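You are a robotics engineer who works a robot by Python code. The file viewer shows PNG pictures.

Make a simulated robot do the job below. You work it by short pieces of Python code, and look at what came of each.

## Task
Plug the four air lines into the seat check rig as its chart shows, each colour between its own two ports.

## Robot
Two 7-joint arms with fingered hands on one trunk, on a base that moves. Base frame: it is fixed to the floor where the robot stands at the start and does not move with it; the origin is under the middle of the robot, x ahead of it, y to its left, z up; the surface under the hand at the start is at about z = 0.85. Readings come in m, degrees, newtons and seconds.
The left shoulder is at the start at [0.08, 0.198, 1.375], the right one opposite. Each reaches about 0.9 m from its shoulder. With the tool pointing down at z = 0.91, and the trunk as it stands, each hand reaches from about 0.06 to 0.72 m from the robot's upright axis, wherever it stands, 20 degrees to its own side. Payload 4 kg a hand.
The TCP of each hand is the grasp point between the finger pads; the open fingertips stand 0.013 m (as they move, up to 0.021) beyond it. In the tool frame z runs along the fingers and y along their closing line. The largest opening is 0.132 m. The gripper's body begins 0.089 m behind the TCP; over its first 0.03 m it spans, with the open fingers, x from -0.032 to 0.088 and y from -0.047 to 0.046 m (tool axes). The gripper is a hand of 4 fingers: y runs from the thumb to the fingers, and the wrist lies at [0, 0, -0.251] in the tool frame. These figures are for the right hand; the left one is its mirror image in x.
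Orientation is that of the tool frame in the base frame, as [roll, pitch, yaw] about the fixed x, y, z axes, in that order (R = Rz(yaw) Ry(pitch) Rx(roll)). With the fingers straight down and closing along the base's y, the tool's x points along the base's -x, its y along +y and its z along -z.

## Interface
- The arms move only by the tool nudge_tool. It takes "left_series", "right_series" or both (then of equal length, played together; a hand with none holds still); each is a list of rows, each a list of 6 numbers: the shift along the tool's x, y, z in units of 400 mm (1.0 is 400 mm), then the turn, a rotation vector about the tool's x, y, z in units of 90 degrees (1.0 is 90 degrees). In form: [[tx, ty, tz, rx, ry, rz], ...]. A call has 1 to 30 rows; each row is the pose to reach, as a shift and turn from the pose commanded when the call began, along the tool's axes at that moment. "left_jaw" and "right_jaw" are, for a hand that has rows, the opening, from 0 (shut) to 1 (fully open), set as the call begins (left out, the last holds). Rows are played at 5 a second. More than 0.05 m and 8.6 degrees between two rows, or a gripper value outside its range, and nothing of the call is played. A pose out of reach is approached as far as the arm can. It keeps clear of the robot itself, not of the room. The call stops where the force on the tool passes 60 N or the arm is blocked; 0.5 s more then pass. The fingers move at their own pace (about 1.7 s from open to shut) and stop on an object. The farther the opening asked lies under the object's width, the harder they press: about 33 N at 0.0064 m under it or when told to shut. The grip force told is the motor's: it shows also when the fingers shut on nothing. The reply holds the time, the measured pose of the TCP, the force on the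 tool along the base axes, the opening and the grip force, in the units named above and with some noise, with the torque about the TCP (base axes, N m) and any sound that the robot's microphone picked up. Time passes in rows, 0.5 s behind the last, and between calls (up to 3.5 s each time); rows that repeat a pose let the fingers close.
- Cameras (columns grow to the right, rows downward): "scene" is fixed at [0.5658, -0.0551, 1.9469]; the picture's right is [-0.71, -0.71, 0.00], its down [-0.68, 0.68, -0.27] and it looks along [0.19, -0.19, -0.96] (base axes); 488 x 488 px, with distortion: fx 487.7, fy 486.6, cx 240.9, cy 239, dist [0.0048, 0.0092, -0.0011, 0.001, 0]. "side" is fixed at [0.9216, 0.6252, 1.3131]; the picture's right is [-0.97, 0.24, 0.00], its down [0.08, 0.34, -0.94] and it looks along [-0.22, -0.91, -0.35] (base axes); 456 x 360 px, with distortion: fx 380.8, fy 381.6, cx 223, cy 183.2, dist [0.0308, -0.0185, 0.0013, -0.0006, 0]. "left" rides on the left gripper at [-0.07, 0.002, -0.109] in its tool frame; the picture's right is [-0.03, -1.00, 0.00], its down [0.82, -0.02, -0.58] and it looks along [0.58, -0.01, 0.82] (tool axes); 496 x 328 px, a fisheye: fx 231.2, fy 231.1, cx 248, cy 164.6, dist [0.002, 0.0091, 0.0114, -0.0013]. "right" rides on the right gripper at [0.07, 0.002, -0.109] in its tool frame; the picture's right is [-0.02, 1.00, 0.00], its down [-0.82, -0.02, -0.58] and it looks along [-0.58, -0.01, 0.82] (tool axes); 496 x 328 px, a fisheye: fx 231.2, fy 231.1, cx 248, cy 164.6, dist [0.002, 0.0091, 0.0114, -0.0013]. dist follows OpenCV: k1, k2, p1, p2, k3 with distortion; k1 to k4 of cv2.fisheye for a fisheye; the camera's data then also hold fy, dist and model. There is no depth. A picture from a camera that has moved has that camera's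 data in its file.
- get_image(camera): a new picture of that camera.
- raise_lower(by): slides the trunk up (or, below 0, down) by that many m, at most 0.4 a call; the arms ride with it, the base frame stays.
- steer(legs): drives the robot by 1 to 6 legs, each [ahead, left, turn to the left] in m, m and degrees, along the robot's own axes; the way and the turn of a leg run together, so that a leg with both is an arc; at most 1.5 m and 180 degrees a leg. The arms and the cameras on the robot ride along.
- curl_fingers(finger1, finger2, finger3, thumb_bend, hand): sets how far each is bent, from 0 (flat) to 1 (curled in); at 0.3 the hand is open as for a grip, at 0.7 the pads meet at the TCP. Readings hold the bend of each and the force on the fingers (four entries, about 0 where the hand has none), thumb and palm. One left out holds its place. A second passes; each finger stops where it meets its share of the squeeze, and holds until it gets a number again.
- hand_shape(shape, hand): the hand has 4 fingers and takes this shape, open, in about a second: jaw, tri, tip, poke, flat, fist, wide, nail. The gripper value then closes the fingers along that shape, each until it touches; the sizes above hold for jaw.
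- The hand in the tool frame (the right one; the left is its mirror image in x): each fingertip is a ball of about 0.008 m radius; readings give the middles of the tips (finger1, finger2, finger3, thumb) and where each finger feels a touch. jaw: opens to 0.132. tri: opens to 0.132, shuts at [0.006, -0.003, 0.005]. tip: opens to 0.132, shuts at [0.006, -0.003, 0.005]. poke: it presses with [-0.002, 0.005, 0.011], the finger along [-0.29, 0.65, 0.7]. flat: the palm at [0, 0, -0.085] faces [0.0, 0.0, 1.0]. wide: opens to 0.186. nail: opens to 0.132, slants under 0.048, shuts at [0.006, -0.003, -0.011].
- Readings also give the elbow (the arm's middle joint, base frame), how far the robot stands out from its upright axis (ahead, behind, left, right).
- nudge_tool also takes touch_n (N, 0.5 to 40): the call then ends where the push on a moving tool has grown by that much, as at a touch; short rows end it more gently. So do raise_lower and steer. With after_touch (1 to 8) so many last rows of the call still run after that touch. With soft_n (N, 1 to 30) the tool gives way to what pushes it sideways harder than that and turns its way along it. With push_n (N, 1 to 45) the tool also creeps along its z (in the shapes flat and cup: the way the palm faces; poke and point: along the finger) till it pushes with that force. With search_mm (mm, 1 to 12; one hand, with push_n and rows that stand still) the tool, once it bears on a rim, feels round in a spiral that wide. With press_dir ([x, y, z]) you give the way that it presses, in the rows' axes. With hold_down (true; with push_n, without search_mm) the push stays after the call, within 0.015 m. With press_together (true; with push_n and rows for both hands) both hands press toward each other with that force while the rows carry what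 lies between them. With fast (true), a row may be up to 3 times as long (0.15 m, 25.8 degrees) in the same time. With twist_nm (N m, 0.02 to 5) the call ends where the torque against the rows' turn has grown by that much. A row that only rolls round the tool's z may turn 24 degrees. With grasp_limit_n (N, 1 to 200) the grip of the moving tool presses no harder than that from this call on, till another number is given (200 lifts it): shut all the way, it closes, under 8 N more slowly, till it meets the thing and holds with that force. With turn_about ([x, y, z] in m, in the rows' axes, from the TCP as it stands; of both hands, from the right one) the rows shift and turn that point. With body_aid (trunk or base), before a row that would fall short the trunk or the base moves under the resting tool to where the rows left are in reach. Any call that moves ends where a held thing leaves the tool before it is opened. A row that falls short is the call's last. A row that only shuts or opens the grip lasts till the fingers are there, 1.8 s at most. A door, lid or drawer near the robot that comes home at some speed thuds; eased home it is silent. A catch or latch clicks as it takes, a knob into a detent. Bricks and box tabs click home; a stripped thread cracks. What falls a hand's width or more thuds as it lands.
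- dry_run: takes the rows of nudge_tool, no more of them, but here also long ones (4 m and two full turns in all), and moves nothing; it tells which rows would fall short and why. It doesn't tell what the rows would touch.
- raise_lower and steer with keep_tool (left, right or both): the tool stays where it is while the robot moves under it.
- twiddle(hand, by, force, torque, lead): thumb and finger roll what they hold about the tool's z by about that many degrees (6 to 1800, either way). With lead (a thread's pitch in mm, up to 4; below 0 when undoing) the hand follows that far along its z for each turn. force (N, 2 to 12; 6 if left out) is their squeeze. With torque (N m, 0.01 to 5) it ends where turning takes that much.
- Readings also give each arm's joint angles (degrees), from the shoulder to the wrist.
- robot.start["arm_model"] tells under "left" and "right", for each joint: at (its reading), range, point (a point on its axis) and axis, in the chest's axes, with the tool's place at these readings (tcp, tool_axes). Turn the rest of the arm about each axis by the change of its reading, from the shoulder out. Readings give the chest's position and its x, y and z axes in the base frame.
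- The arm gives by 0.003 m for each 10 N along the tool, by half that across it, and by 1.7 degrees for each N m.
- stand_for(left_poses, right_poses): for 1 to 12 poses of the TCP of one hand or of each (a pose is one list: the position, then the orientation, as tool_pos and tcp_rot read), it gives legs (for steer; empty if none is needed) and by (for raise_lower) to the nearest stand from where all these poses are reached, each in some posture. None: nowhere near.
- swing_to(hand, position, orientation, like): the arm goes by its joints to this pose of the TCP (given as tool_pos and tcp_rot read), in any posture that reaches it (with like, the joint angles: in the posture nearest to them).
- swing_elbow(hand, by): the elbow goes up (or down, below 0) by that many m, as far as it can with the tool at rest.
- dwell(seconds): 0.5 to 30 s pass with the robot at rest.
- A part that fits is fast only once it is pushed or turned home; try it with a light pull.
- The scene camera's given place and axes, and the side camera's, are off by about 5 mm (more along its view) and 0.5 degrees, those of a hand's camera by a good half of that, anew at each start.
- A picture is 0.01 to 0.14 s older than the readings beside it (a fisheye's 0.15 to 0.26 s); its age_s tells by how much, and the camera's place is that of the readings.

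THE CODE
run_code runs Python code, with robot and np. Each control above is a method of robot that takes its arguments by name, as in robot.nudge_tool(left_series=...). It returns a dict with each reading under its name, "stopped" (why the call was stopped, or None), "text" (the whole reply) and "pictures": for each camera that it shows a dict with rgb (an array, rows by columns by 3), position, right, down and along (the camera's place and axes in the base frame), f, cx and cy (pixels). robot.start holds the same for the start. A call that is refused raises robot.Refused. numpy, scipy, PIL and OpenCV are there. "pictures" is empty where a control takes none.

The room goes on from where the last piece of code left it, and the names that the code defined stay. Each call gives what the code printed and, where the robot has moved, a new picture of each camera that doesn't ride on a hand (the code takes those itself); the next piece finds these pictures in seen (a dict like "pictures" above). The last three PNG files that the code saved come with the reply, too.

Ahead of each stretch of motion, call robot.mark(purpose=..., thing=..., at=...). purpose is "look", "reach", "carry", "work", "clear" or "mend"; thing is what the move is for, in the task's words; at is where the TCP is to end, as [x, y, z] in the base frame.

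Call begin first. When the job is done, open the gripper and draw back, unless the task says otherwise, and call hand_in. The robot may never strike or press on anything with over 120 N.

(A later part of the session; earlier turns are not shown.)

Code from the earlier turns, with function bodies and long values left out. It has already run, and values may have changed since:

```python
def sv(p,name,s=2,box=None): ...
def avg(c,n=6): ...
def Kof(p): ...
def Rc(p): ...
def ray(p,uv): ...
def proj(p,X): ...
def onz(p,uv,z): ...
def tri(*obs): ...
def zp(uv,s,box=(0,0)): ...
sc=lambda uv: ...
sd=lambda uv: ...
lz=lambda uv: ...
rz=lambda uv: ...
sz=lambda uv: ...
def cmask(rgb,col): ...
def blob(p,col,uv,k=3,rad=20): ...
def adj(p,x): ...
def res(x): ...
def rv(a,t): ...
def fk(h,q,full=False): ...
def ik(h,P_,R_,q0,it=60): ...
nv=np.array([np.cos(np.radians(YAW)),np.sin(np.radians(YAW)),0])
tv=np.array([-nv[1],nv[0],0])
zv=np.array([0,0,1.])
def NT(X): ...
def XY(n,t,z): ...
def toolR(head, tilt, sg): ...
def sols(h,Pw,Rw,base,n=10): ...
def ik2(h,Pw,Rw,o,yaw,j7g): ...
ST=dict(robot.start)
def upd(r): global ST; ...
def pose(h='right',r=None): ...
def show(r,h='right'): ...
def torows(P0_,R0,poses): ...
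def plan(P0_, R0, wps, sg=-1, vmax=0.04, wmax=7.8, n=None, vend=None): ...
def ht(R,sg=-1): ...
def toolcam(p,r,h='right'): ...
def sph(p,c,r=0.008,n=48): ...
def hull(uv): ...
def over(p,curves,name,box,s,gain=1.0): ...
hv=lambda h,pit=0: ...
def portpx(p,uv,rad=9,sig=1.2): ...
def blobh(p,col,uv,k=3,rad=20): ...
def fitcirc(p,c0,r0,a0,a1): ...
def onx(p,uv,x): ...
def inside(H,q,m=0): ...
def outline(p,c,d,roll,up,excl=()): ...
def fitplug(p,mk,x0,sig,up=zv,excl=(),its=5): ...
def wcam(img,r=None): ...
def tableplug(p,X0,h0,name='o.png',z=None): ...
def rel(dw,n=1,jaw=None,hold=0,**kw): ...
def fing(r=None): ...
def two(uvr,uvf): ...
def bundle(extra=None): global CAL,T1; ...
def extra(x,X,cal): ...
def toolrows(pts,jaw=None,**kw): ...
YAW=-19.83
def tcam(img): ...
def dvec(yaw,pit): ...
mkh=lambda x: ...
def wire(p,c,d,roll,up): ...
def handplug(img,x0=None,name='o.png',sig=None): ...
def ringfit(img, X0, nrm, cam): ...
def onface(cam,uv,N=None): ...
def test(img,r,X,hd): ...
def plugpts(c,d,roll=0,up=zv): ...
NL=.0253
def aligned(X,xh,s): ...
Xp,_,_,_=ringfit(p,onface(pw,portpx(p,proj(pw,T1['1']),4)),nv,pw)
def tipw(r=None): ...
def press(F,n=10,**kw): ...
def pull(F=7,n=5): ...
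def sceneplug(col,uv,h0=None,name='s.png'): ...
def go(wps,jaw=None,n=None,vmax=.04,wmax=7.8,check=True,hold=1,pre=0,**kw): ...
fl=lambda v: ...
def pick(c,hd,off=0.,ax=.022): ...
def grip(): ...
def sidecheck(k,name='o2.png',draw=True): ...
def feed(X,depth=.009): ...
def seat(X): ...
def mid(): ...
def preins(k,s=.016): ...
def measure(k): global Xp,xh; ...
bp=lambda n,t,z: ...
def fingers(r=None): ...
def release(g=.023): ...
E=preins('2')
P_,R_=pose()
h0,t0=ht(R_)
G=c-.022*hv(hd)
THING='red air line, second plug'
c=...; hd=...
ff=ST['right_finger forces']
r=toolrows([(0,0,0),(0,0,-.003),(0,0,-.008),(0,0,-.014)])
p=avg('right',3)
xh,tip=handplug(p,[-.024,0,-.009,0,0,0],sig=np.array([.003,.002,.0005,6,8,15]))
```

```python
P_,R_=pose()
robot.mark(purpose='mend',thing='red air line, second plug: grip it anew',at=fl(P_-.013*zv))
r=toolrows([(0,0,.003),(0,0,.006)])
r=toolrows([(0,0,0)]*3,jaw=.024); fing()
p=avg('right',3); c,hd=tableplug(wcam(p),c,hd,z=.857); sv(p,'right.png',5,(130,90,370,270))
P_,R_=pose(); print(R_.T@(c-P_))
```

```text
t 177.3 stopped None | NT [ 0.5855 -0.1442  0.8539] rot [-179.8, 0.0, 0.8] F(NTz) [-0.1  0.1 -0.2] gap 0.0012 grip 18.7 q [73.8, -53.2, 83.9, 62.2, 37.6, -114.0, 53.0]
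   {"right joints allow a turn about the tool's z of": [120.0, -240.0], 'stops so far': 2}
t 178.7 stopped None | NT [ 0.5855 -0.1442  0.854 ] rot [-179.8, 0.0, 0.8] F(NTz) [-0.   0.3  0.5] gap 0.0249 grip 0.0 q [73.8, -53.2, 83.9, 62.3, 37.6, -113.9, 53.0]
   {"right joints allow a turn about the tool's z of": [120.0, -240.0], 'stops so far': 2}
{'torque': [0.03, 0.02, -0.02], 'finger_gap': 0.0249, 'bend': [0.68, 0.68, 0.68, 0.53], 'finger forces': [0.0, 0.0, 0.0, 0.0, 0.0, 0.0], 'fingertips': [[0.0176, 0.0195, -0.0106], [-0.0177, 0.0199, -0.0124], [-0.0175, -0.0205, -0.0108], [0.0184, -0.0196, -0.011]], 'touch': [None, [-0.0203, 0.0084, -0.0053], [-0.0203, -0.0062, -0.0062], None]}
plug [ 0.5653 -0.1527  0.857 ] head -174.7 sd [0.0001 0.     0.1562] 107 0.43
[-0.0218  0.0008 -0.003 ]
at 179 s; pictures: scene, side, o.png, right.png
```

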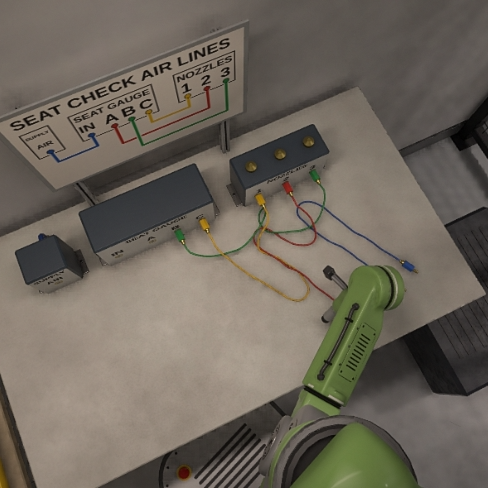

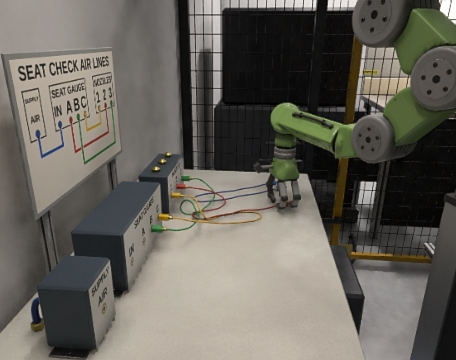

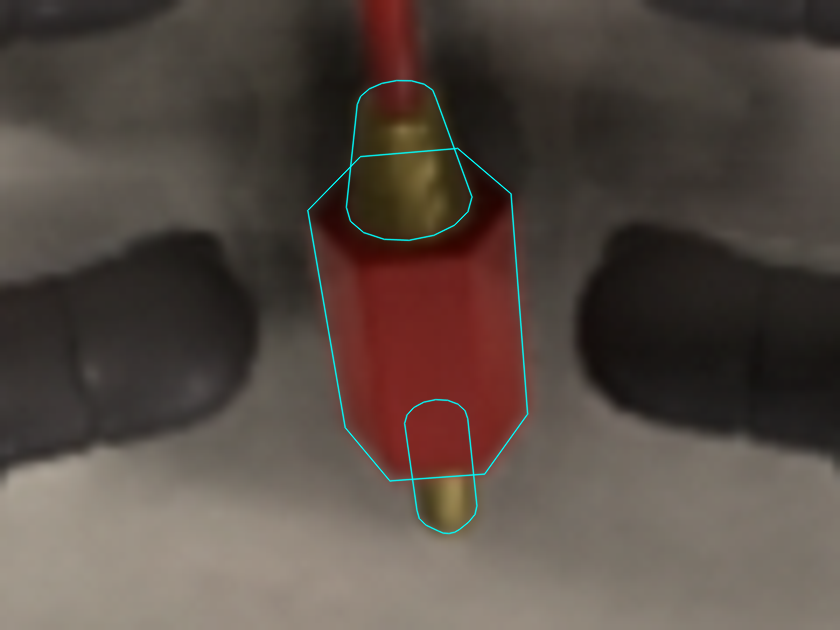

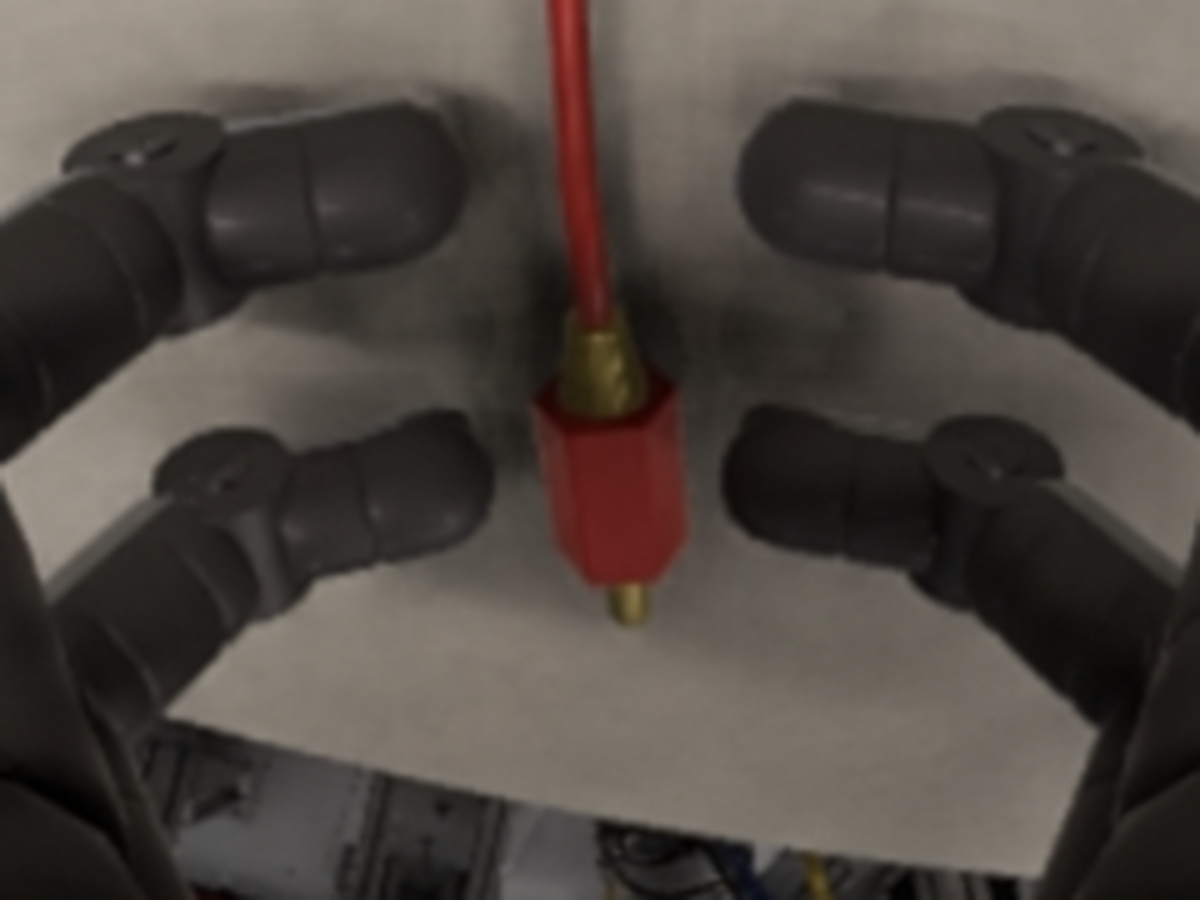

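```python
def pick(c,hd,off=0.,ax=.022,tilt=-2,via=True,purpose='reach'):
    G=c-ax*hv(hd)+off*hv(hd+90); G[2]=.849
    robot.mark(purpose=purpose,thing=THING,at=fl(G))
    r=go(([(G+.018*zv,hd,tilt)] if via else [])+[(G,hd,tilt)],vmax=.016,hold=0)
    r=toolrows([(0,0,0)]*3,push_n=4); fing()
    return r
def grip():
    r=toolrows([(0,0,0)]*4,jaw=0,push_n=4,grasp_limit_n=5); fing()
    r=toolrows([(0,0,0)]*5,jaw=0,push_n=3,grasp_limit_n=200); fing()
    p=avg('right',3); sv(p,'right.png',5,(130,90,370,270)); return p
r=pick(c,hd,via=False,purpose='mend')
assert r['right_tool_pos'][2]<.8495
p=grip()
```

```text
3 rows t 179.8 stopped None | NT [ 0.5837 -0.1411  0.8494] rot [179.9, -2.1, 5.5] F(NTz) [-0.7 -0.1 -1.3] gap 0.0249 grip 0.0 q [75.7, -52.7, 81.2, 64.4, 39.3, -113.1, 46.1]
   {"right joints allow a turn about the tool's z of": [130.0, -230.0], 'stops so far': 2}
t 180.8 stopped None | NT [ 0.5844 -0.1425  0.8465] rot [179.9, -1.9, 5.5] F(NTz) [ 0.9 -0.1  4.1] gap 0.0244 grip 0.0 q [75.5, -52.4, 80.8, 64.3, 38.9, -112.7, 46.0]
   {"right joints allow a turn about the tool's z of": [130.0, -230.0], 'stops so far': 2}
{'torque': [-0.01, 0.15, -0.04], 'finger_gap': 0.0244, 'bend': [0.68, 0.68, 0.69, 0.53], 'finger forces': [0.1, 2.2, 2.0, 0.0, 0.0, 0.0], 'fingertips': [[0.0176, 0.0195, -0.0106], [-0.0177, 0.0199, -0.0124], [-0.0175, -0.0205, -0.0108], [0.0184, -0.0196, -0.011]], 'touch': [None, [-0.0231, 0.0152, -0.0035], [-0.0224, -0.0156, -0.0035], None]}
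t 182.8 stopped None | NT [ 0.5844 -0.1425  0.8461] rot [179.8, -2.0, 5.5] F(NTz) [-0.1 -0.   2.7] gap 0.0053 grip 5.1 q [75.5, -52.4, 80.8, 64.3, 39.0, -112.6, 46.0]
   {"right joints allow a turn about the tool's z of": [130.0, -230.0], 'stops so far': 2}
{'torque': [0.04, 0.04, -0.04], 'finger_gap': 0.0053, 'bend': [0.75, 0.72, 0.71, 0.6], 'finger forces': [0.5, 4.9, 5.2, 0.1, 0.1, 0.0], 'fingertips': [[0.0181, 0.0058, -0.0096], [-0.0184, 0.0143, -0.0114], [-0.018, -0.0147, -0.0119], [0.0181, -0.0088, -0.0097]], 'touch': [[0.0176, 0.006, -0.0018], [-0.0185, 0.0103, -0.0086], [-0.0177, -0.0108, -0.0089], None]}
t 184.1 stopped None | NT [ 0.5844 -0.1419  0.8468] rot [-179.9, -2.0, 5.4] F(NTz) [0.7 1.2 3.7] gap 0.0023 grip 32.7 q [75.6, -52.1, 80.6, 64.0, 38.9, -112.6, 45.9]
   {"right joints allow a turn about the tool's z of": [130.0, -230.0], 'stops so far': 2}
{'torque': [0.02, 0.06, -0.01], 'finger_gap': 0.0023, 'bend': [0.77, 0.74, 0.73, 0.86], 'finger forces': [0.0, 27.3, 29.9, 0.1, 0.0, 0.0], 'fingertips': [[0.0179, 0.0026, -0.012], [-0.0179, 0.0109, -0.0134], [-0.0177, -0.0139, -0.0129], [0.0184, -0.0066, -0.0115]], 'touch': [None, [-0.0195, 0.0054, -0.0147], [-0.0192, -0.0097, -0.0111], None]}
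at 184 s; pictures: scene, side, right.png
```

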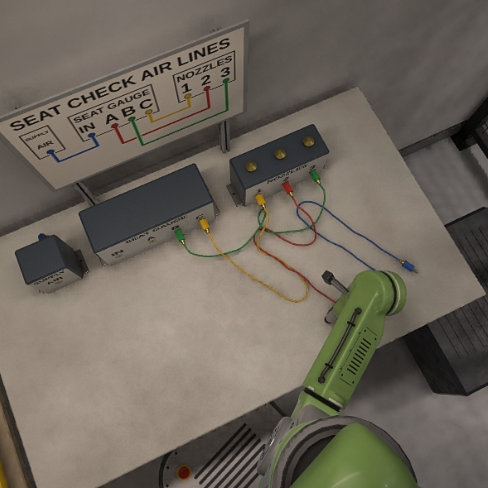

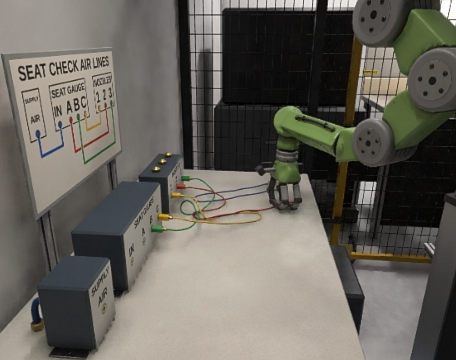

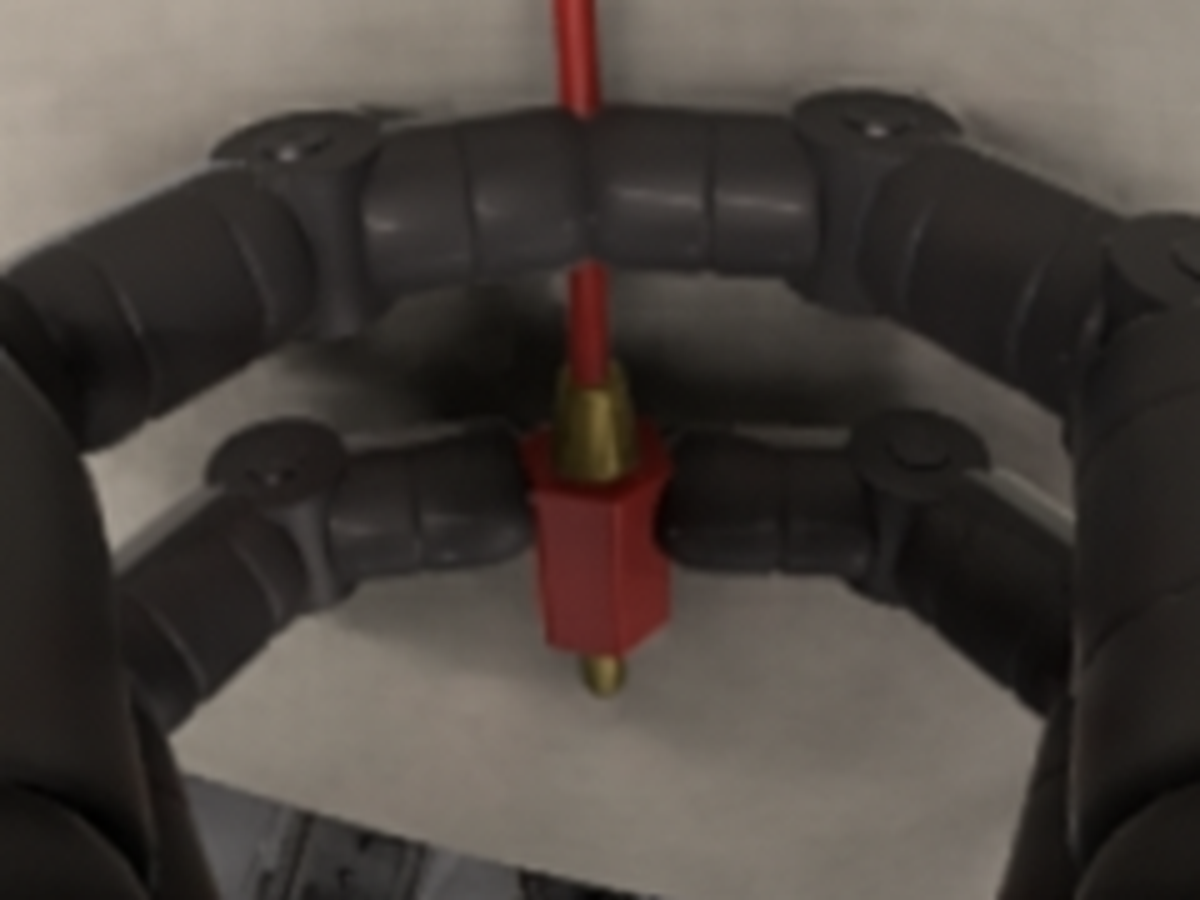

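```python
P_,R_=pose(); h0=hd; E=preins('A',.018)
robot.mark(purpose='carry',thing='red air line to gauge port A',at=fl(E))
r=go([(P_+.024*zv+.004*nv,h0+3,-1),(XY(.69,-.11,.925),-132,0),(XY(.765,.03,.93),-70,0),(XY(.785,.16,.91),-28,0),(E-.022*nv+.004*zv+.002*tv,-21,-1),(E,YAW,-1)],vmax=.032,wmax=8.4,hold=1); fing()
if not r['stopped']: p=measure('A')
```

```text
24 rows t 189.1 stopped None | NT [0.8332 0.1885 0.883 ] rot [179.8, -1.0, 160.0] F(NTz) [ 0.   0.  -0.8] gap 0.0006 grip 32.9 q [6.9, -10.8, 65.2, 45.3, 44.5, -125.3, -32.8]
   {"right joints allow a turn about the tool's z of": [210.0, -150.0], 'stops so far': 2}
{'torque': [-0.03, -0.01, 0.04], 'finger_gap': 0.0006, 'bend': [0.77, 0.75, 0.72, 0.85], 'finger forces': [0.0, 29.5, 27.8, 0.0, 0.1, 0.1], 'fingertips': [[0.0185, 0.0032, -0.0113], [-0.0183, 0.0098, -0.0133], [-0.0183, -0.0148, -0.0116], [0.0179, -0.0057, -0.0105]], 'touch': [None, [-0.0181, 0.0067, -0.0142], [-0.0181, -0.0087, -0.0114], None]}
in hand [-0.0243 -0.0013 -0.0107  0.2098  4.5458 20.4129] 74 0.32 touch mid [-0.0181 -0.001  -0.0128]
port A [0.8985 0.1862 0.8982] by ring size [0.8986 0.1862 0.8981] R 0.00896 48 0.11 tip [0.883  0.1871 0.8948]
at 189 s; pictures: scene, side, o.png, right.png, o2.png
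```

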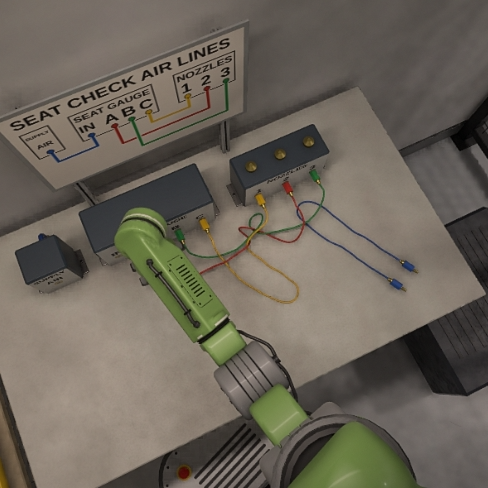

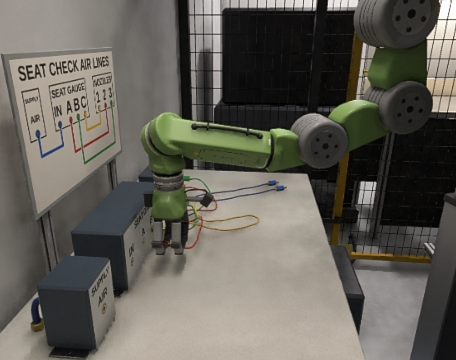

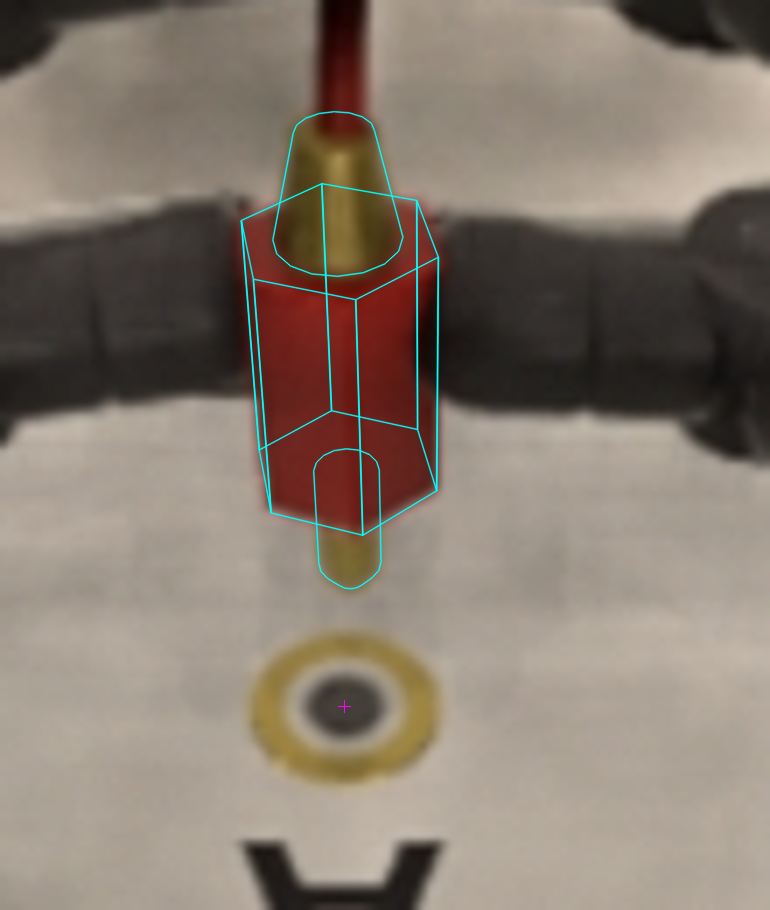

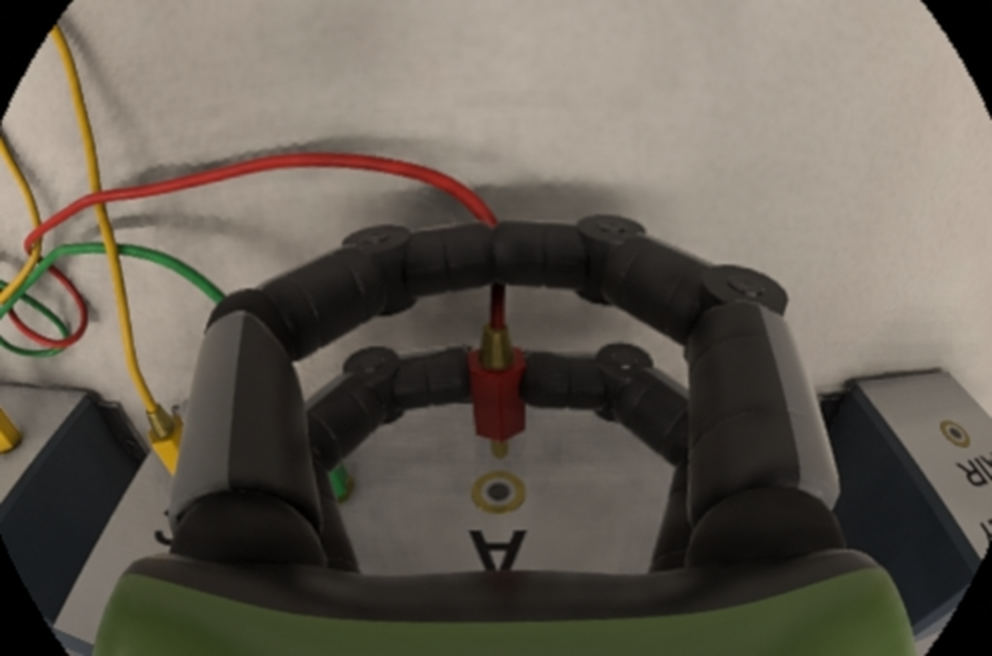

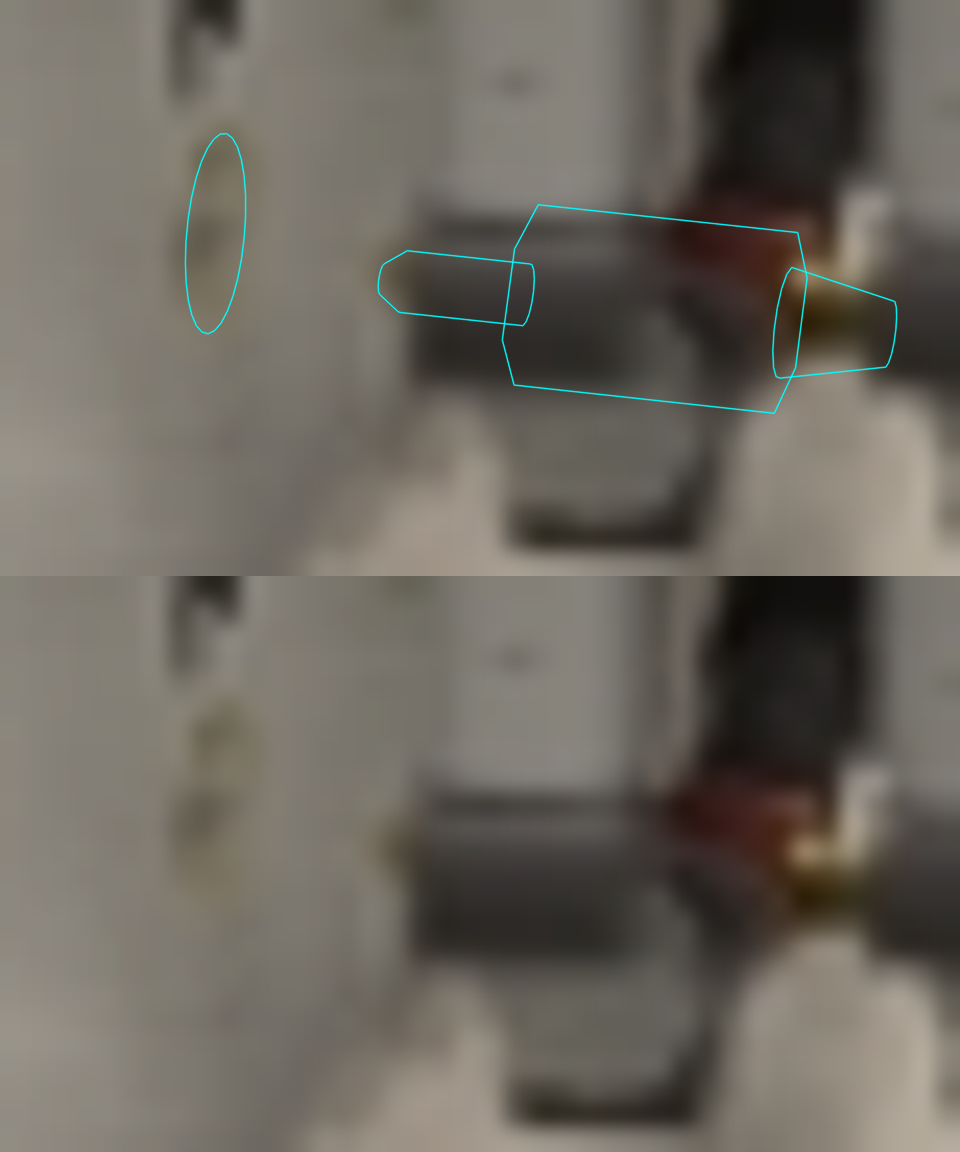

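```python
def setpitch(pn):
    xh[2]-=NL*(np.sin(np.radians(xh[4]))-np.sin(np.radians(pn))); xh[4]=pn
THING='red air line into gauge port A'
setpitch(2.)
X=Xp
d=feed(X)
if d>.0025: ok=seat(X)
else: p=avg('right',3); over(p,[],'o2.png',(195,145,315,285),7,2.)
cb1,hb1=sceneplug('b',(408,266),name='s1.png'); cb2,hb2=sceneplug('b',(396,284)); sv(avg('scene',4),'s.png',5,(120,150,430,400))
```

```text
t 191.7 stopped stopped in row 10 (right hand): the force on the tool changed by as much as was asked; the commanded pose now lies on the row's line, as far along as the tool got | NT [0.8544 0.1869 0.8877] rot [-179.9, -1.8, 159.9] F(NTz) [ 4.1 -0.5 -1.2] gap 0.0006 grip 33.2 q [7.6, -4.3, 62.5, 40.8, 44.5, -125.6, -33.3]
   {"right joints allow a turn about the tool's z of": [210.0, -150.0], 'stops so far': 2, 'stopped in row 10 (right hand)': "the force on the tool changed by as much as was asked; the commanded pose now lies on the row's line, as far along as the tool got"}
tip [0.9044 0.1855 0.8989] depth 0.0059
t 193.5 stopped None | NT [0.8622 0.1859 0.8876] rot [-179.6, -1.8, 160.1] F(NTz) [-21.9   1.4   1.4] gap 0.0005 grip 32.7 q [7.9, -0.2, 59.6, 38.5, 43.4, -124.2, -34.7]
   {"right joints allow a turn about the tool's z of": [210.0, -150.0], 'heard': 'snap', 'stops so far': 2}
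tip [0.9122 0.1847 0.8988]
snap True depth 0.0137
{'torque': [-0.11, -0.26, -0.02], 'finger_gap': 0.0005, 'bend': [0.77, 0.75, 0.73, 0.85], 'finger forces': [0.0, 31.0, 27.9, 0.0, 0.0, 0.1], 'fingertips': [[0.0185, 0.0032, -0.0113], [-0.0179, 0.0116, -0.0138], [-0.0175, -0.0131, -0.0121], [0.0179, -0.0057, -0.0105]], 'touch': [None, [-0.0181, 0.0057, -0.0136], [-0.0176, -0.009, -0.0113], None]}
t 194.9 stopped None | NT [0.86   0.1867 0.8874] rot [-180.0, -2.0, 159.9] F(NTz) [ 8.9  1.4 -1. ] gap 0.0004 grip 32.1 q [7.8, -3.1, 62.1, 39.8, 44.4, -125.3, -33.6]
   {"right joints allow a turn about the tool's z of": [210.0, -150.0], 'stops so far': 2}
tip [0.9101 0.1853 0.8984]
depth after pull 0.0115
scene plug [ 0.6079 -0.3201  0.857 ] head 189
scene plug [ 0.583  -0.2739  0.857 ] head 12
at 195 s; pictures: scene, side, o2.png, s1.png, s.png
```

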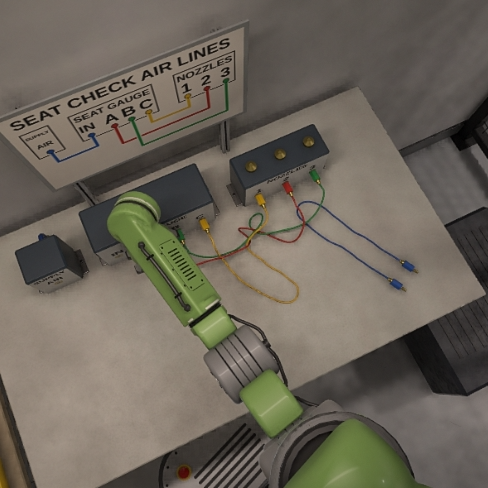

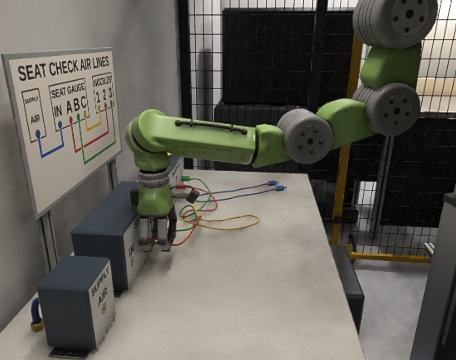

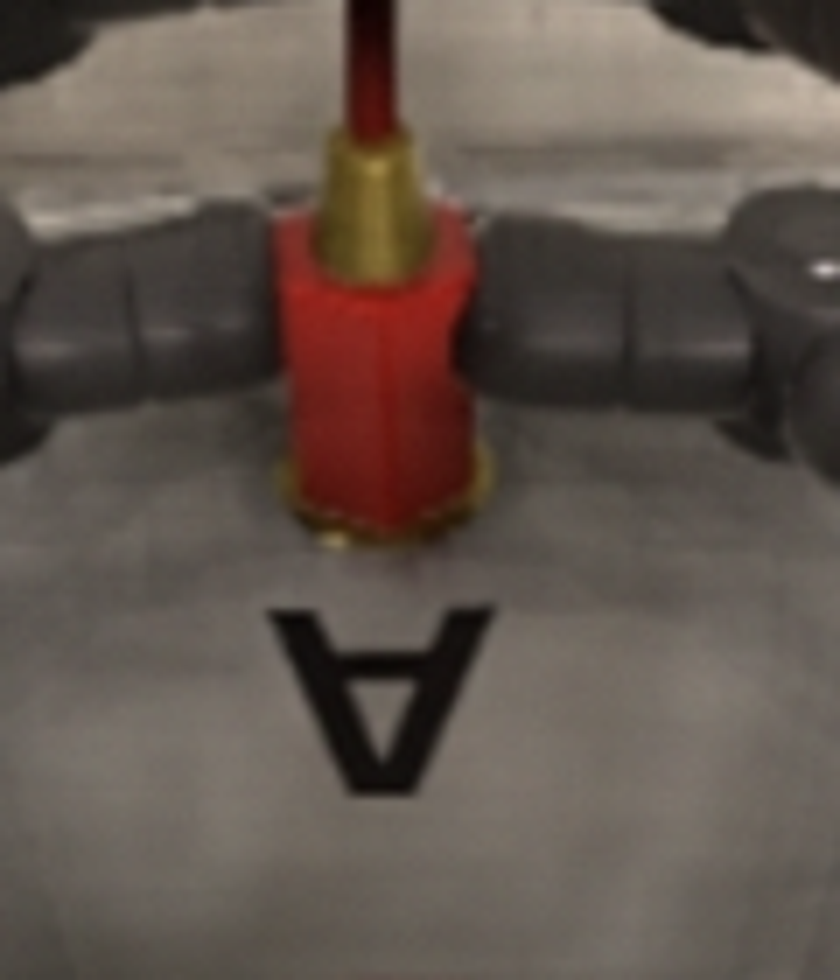

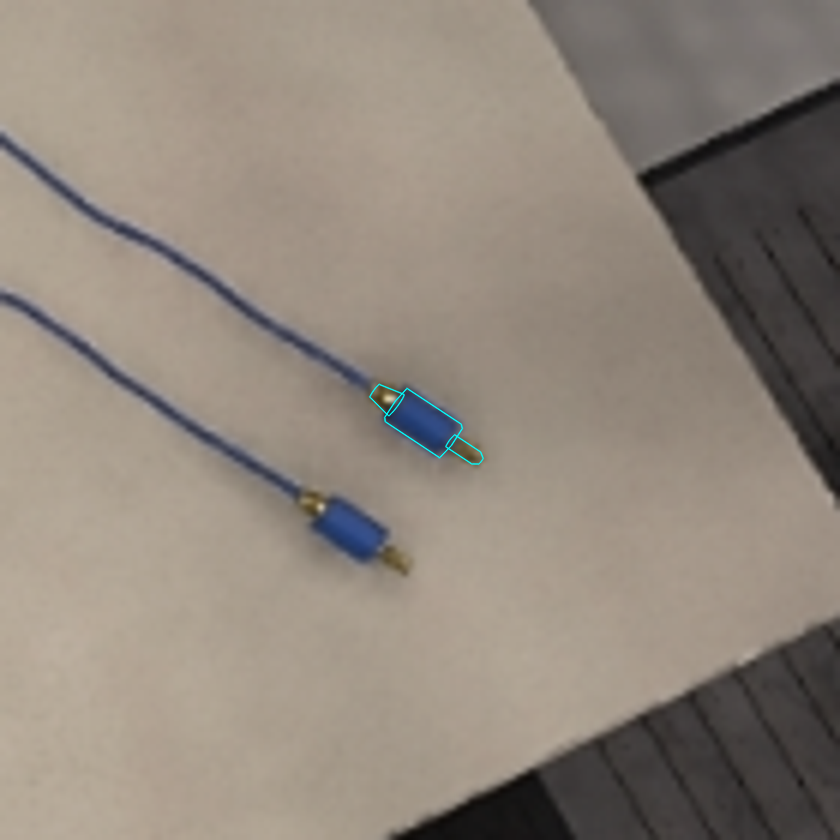

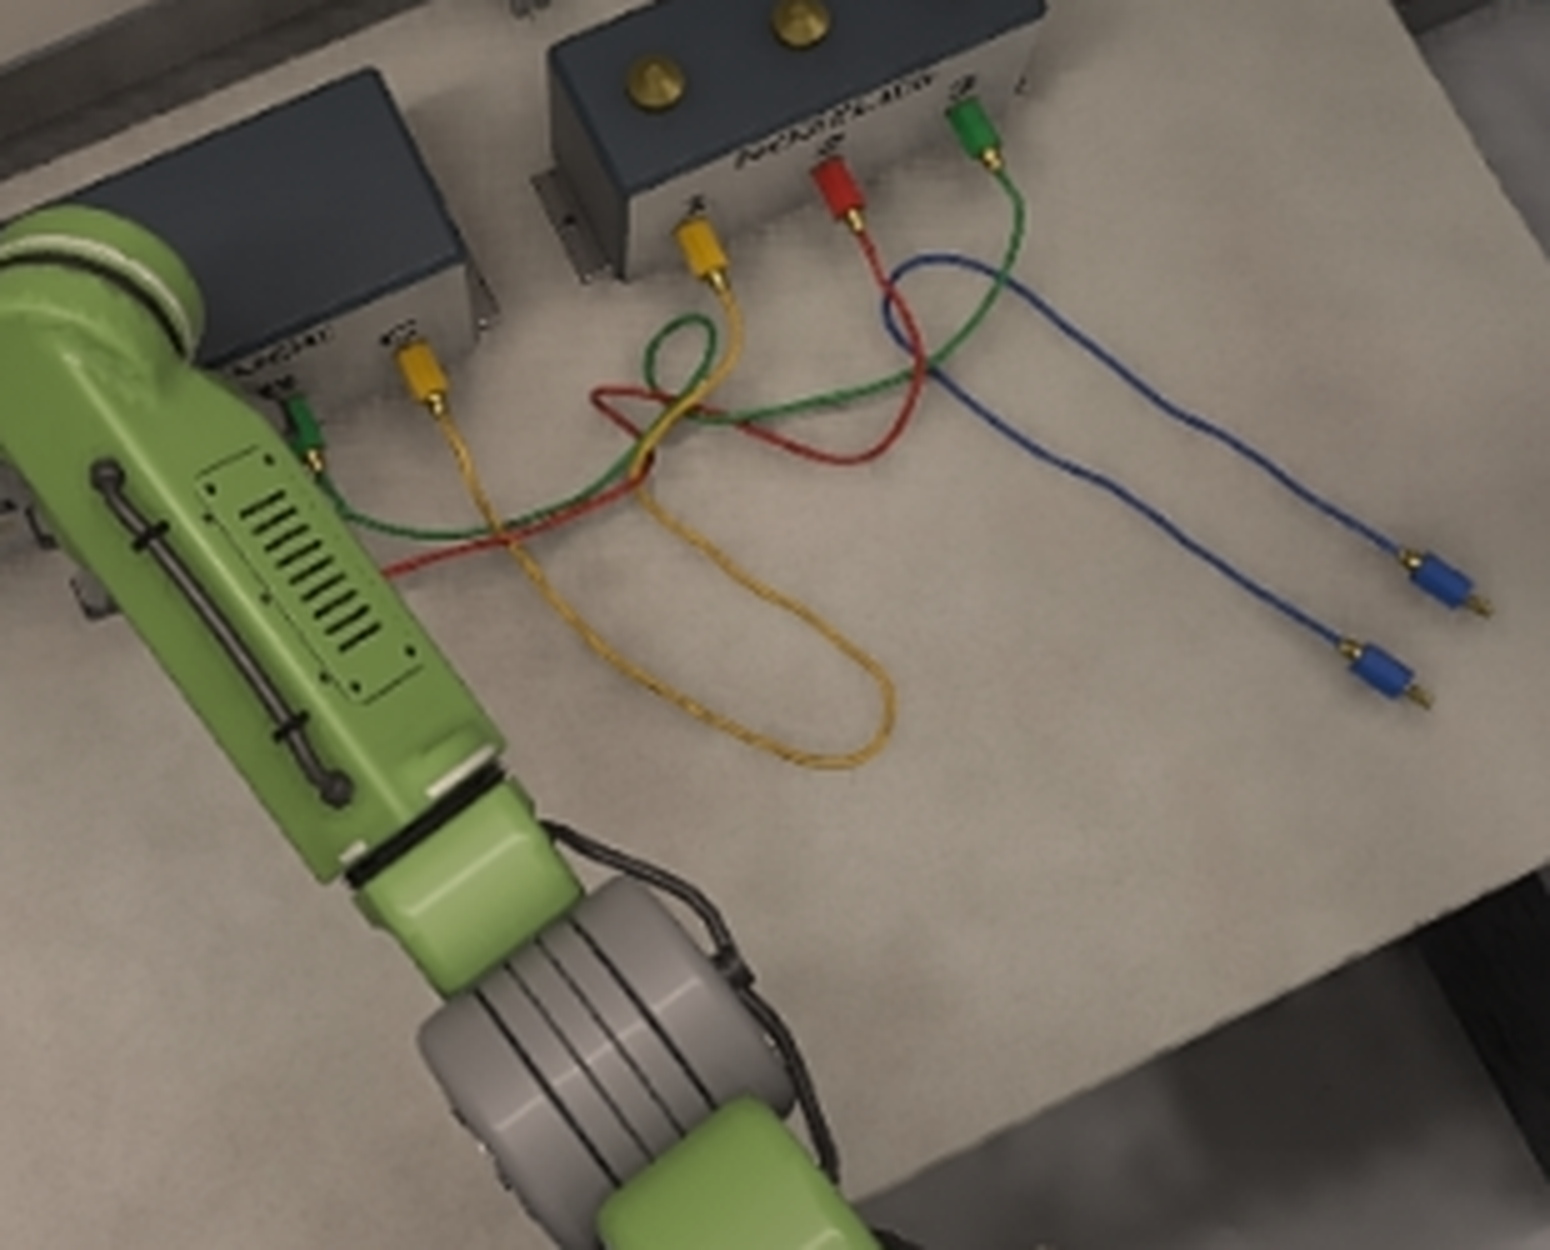

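```python
THING='red air line at gauge port A'
r=release()
c,hd=cb2,-169.5
P_,R_=pose(); h0,t0=ht(R_)
G=c-.022*hv(hd); G[2]=.884
THING='blue air line, first plug'
robot.mark(purpose='reach',thing=THING,at=fl(G))
r=go([(P_+.03*zv-.006*nv,h0,t0),(XY(.80,.08,.95),-45,0),(XY(.71,-.13,.94),-115,-1),(G+.02*zv-.008*hv(hd),hd+10,-2),(G,hd,-2)],vmax=.042,wmax=8.3)
if not r['stopped']:
    p=avg('right',3); c,hd=tableplug(wcam(p),c,hd,z=.857); sv(p,'right.png',2)
```

```text
t 197.3 stopped None | NT [0.8599 0.1866 0.8877] rot [-179.9, -1.8, 159.8] F(NTz) [-0.7 -0.  -0.3] gap 0.0242 grip 0.0 q [7.8, -2.7, 61.8, 39.6, 44.2, -125.1, -33.8]
   {"right joints allow a turn about the tool's z of": [210.0, -150.0], 'stops so far': 2}
{'torque': [0.01, -0.01, 0.01], 'finger_gap': 0.0242, 'bend': [0.68, 0.68, 0.68, 0.53], 'finger forces': [0.0, 0.0, 0.1, 0.1, 0.0, 0.0], 'fingertips': [[0.019, 0.02, -0.0104], [-0.0183, 0.0198, -0.0106], [-0.0182, -0.0204, -0.0113], [0.0181, -0.0202, -0.0109]], 'touch': [None, [-0.0175, 0.0061, -0.0132], [-0.0185, -0.0097, -0.0113], None]}
23 rows t 202.1 stopped None | NT [ 0.5994 -0.2656  0.8843] rot [-179.8, -1.9, 10.8] F(NTz) [-0.3  0.5 -0.5] gap 0.0238 grip 0.1 q [83.5, -24.7, 84.8, 34.5, 40.9, -116.6, 34.9]
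   {"right joints allow a turn about the tool's z of": [140.0, -230.0], 'stops so far': 2}
plug [ 0.5856 -0.2728  0.857 ] head -172.4 sd [0.0001 0.     0.2168] 99 0.39
at 202 s; pictures: scene, side, o.png, right.png
```

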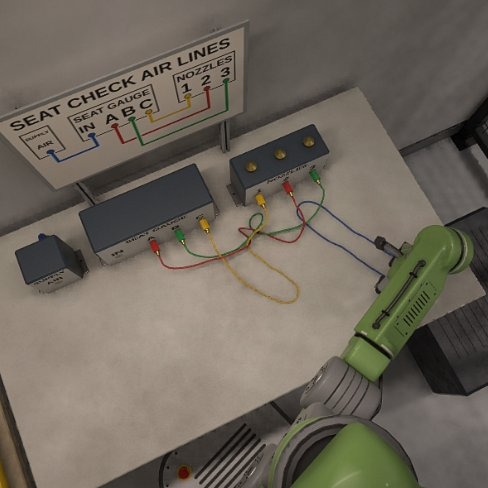

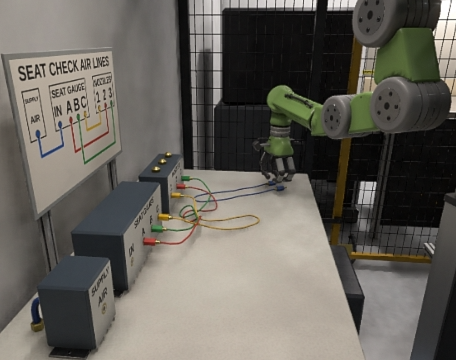

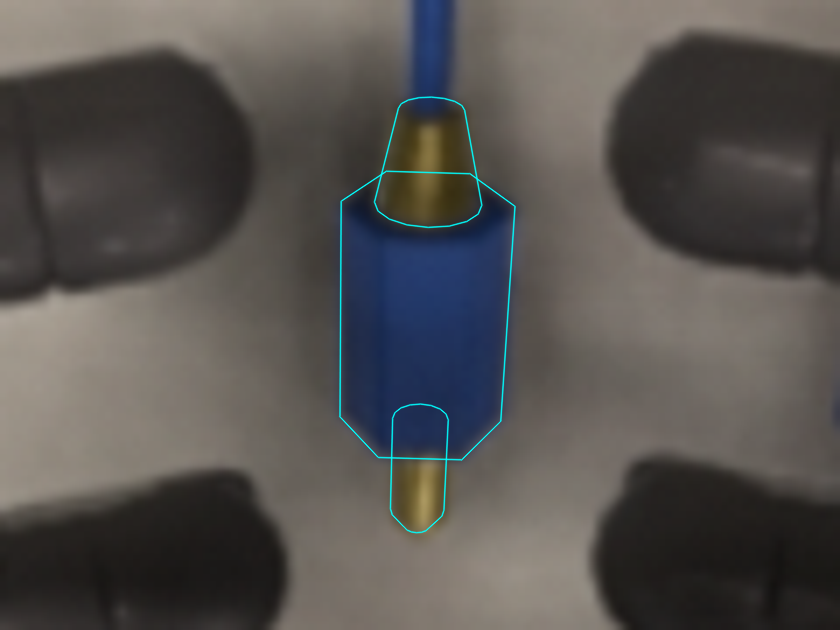

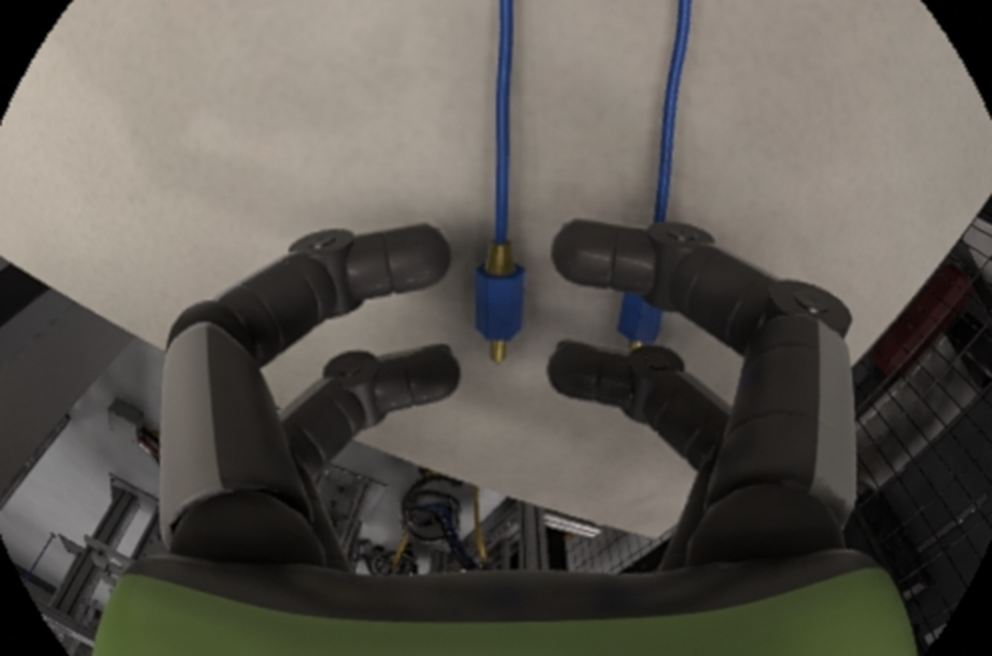

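```python
r=pick(c,hd,off=-.001,ax=.0215)
assert r['right_tool_pos'][2]<.8495
p=grip()
```

```text
5 rows t 203.5 stopped None | NT [ 0.6054 -0.2623  0.8498] rot [179.8, -2.1, 7.8] F(NTz) [-0.1  0.6  0.3] gap 0.0237 grip 0.1 q [82.8, -23.3, 79.5, 34.1, 37.6, -109.8, 34.9]
   {"right joints allow a turn about the tool's z of": [140.0, -220.0], 'stops so far': 2}
t 204.6 stopped None | NT [ 0.6053 -0.2624  0.8457] rot [179.7, -2.0, 7.8] F(NTz) [-0.5 -0.3  3.8] gap 0.0237 grip 0.0 q [82.6, -23.1, 79.0, 34.1, 37.2, -109.2, 34.7]
   {"right joints allow a turn about the tool's z of": [140.0, -220.0], 'stops so far': 2}
{'torque': [-0.01, 0.05, -0.02], 'finger_gap': 0.0237, 'bend': [0.68, 0.69, 0.69, 0.53], 'finger forces': [0.1, 1.6, 2.0, 0.0, 0.0, 0.0], 'fingertips': [[0.019, 0.02, -0.0104], [-0.0189, 0.0188, -0.0112], [-0.0183, -0.0189, -0.0118], [0.0183, -0.0186, -0.0115]], 'touch': [None, [-0.0215, 0.0154, -0.0044], [-0.0217, -0.0169, -0.0043], None]}
t 206.6 stopped None | NT [ 0.6054 -0.2624  0.8455] rot [179.8, -2.1, 7.8] F(NTz) [-0.4  0.5  3. ] gap 0.006 grip 4.7 q [82.7, -23.0, 79.0, 34.0, 37.3, -109.2, 34.6]
   {"right joints allow a turn about the tool's z of": [140.0, -220.0], 'stops so far': 2}
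{'torque': [0.0, 0.05, 0.03], 'finger_gap': 0.006, 'bend': [0.75, 0.72, 0.72, 0.6], 'finger forces': [0.3, 4.8, 5.8, 0.1, 0.2, 0.0], 'fingertips': [[0.0175, 0.0058, -0.0093], [-0.0177, 0.0136, -0.012], [-0.0177, -0.0155, -0.0116], [0.0179, -0.0091, -0.0106]], 'touch': [None, [-0.0187, 0.0097, -0.0101], [-0.0183, -0.0101, -0.0094], None]}
t 207.8 stopped None | NT [ 0.6056 -0.2621  0.8455] rot [180.0, -2.0, 7.7] F(NTz) [0.1 1.  2.2] gap 0.0042 grip 33.2 q [82.7, -22.9, 78.8, 34.0, 37.1, -109.1, 34.6]
   {"right joints allow a turn about the tool's z of": [140.0, -220.0], 'stops so far': 2}
{'torque': [0.02, 0.09, -0.01], 'finger_gap': 0.0042, 'bend': [0.77, 0.74, 0.73, 0.86], 'finger forces': [0.0, 26.8, 30.8, 0.1, 0.1, 0.0], 'fingertips': [[0.0178, 0.0041, -0.0118], [-0.0183, 0.0121, -0.0136], [-0.0189, -0.013, -0.0129], [0.0189, -0.0069, -0.0119]], 'touch': [None, [-0.0191, 0.0074, -0.014], [-0.0181, -0.0102, -0.0111], None]}
at 208 s; pictures: scene, side, right.png
```

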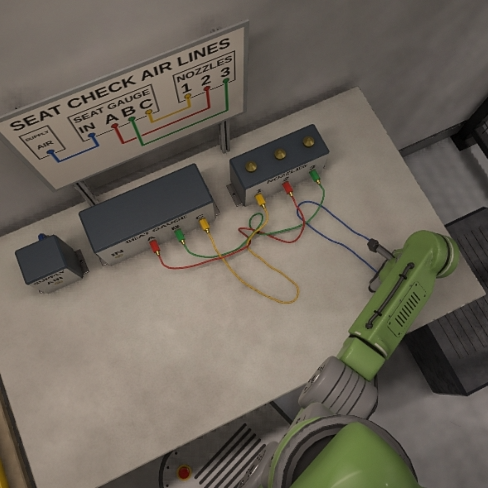

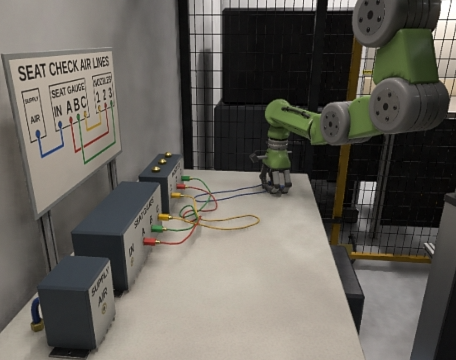

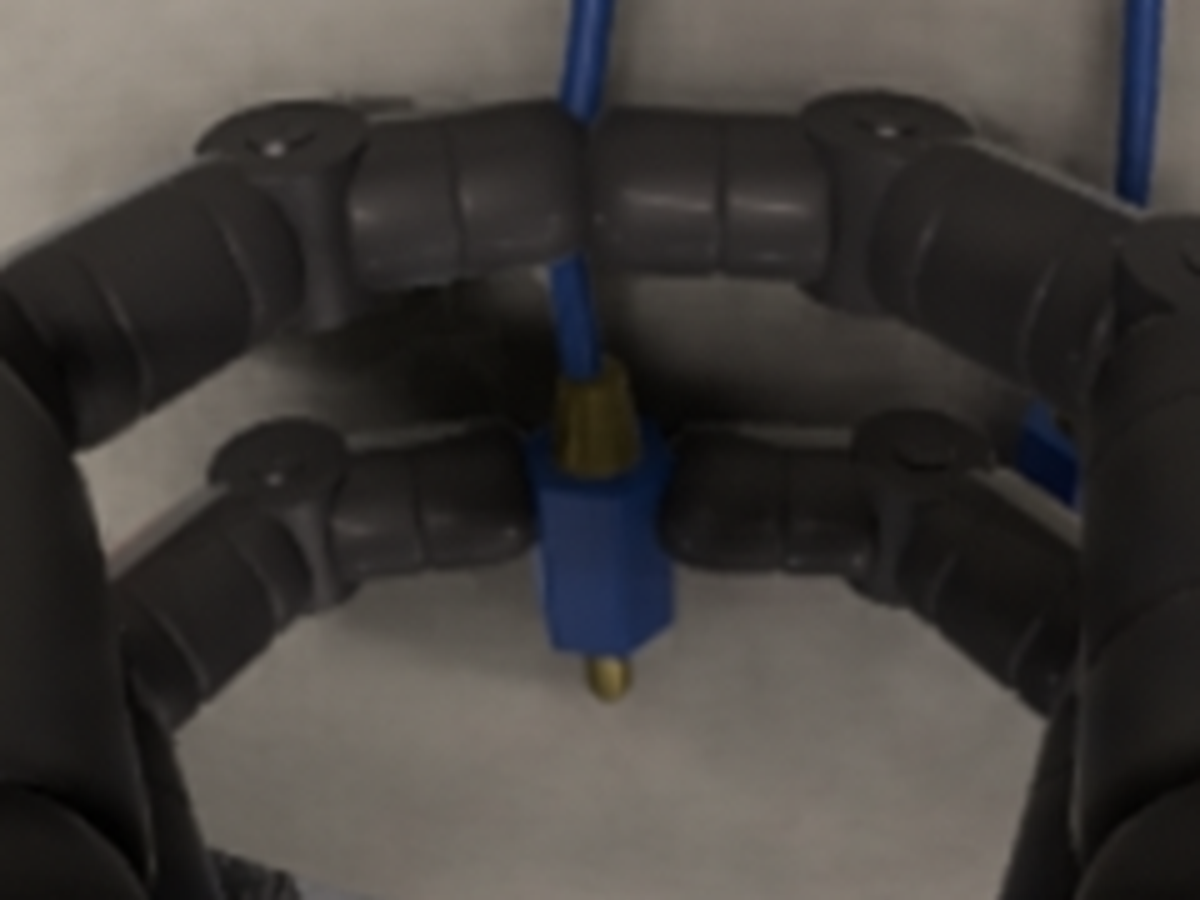

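```python
P_,R_=pose(); h0=hd; U=XY(.48,-.285,.905)
robot.mark(purpose='carry',thing='blue air line out from under the other tubes, toward gauge port IN',at=fl(U))
r=go([(P_+.025*zv-.012*nv,h0,-1),(U,h0+3,0)],vmax=.028,hold=0); fing()
sv(avg('scene',4),'s.png',5,(180,150,470,400)); sv(avg('side',4),'side_z.png',7,(140,140,330,260))
```

```text
8 rows t 210.0 stopped None | NT [ 0.4798 -0.2843  0.9034] rot [179.6, 0.2, 10.5] F(NTz) [ 0.1  1.4 -0.8] gap 0.003 grip 32.5 q [100.1, -32.0, 87.8, 42.7, 41.8, -121.5, 21.3]
   {"right joints allow a turn about the tool's z of": [150.0, -220.0], 'stops so far': 2}
{'torque': [-0.04, -0.01, 0.02], 'finger_gap': 0.003, 'bend': [0.77, 0.74, 0.73, 0.86], 'finger forces': [0.0, 26.4, 26.8, 0.0, 0.0, 0.0], 'fingertips': [[0.0182, 0.0035, -0.0118], [-0.0183, 0.0121, -0.0136], [-0.0174, -0.0123, -0.0118], [0.0179, -0.0056, -0.0115]], 'touch': [None, [-0.0184, 0.0054, -0.0129], [-0.0179, -0.0095, -0.0109], None]}
at 210 s; pictures: scene, side, s.png, side_z.png
```

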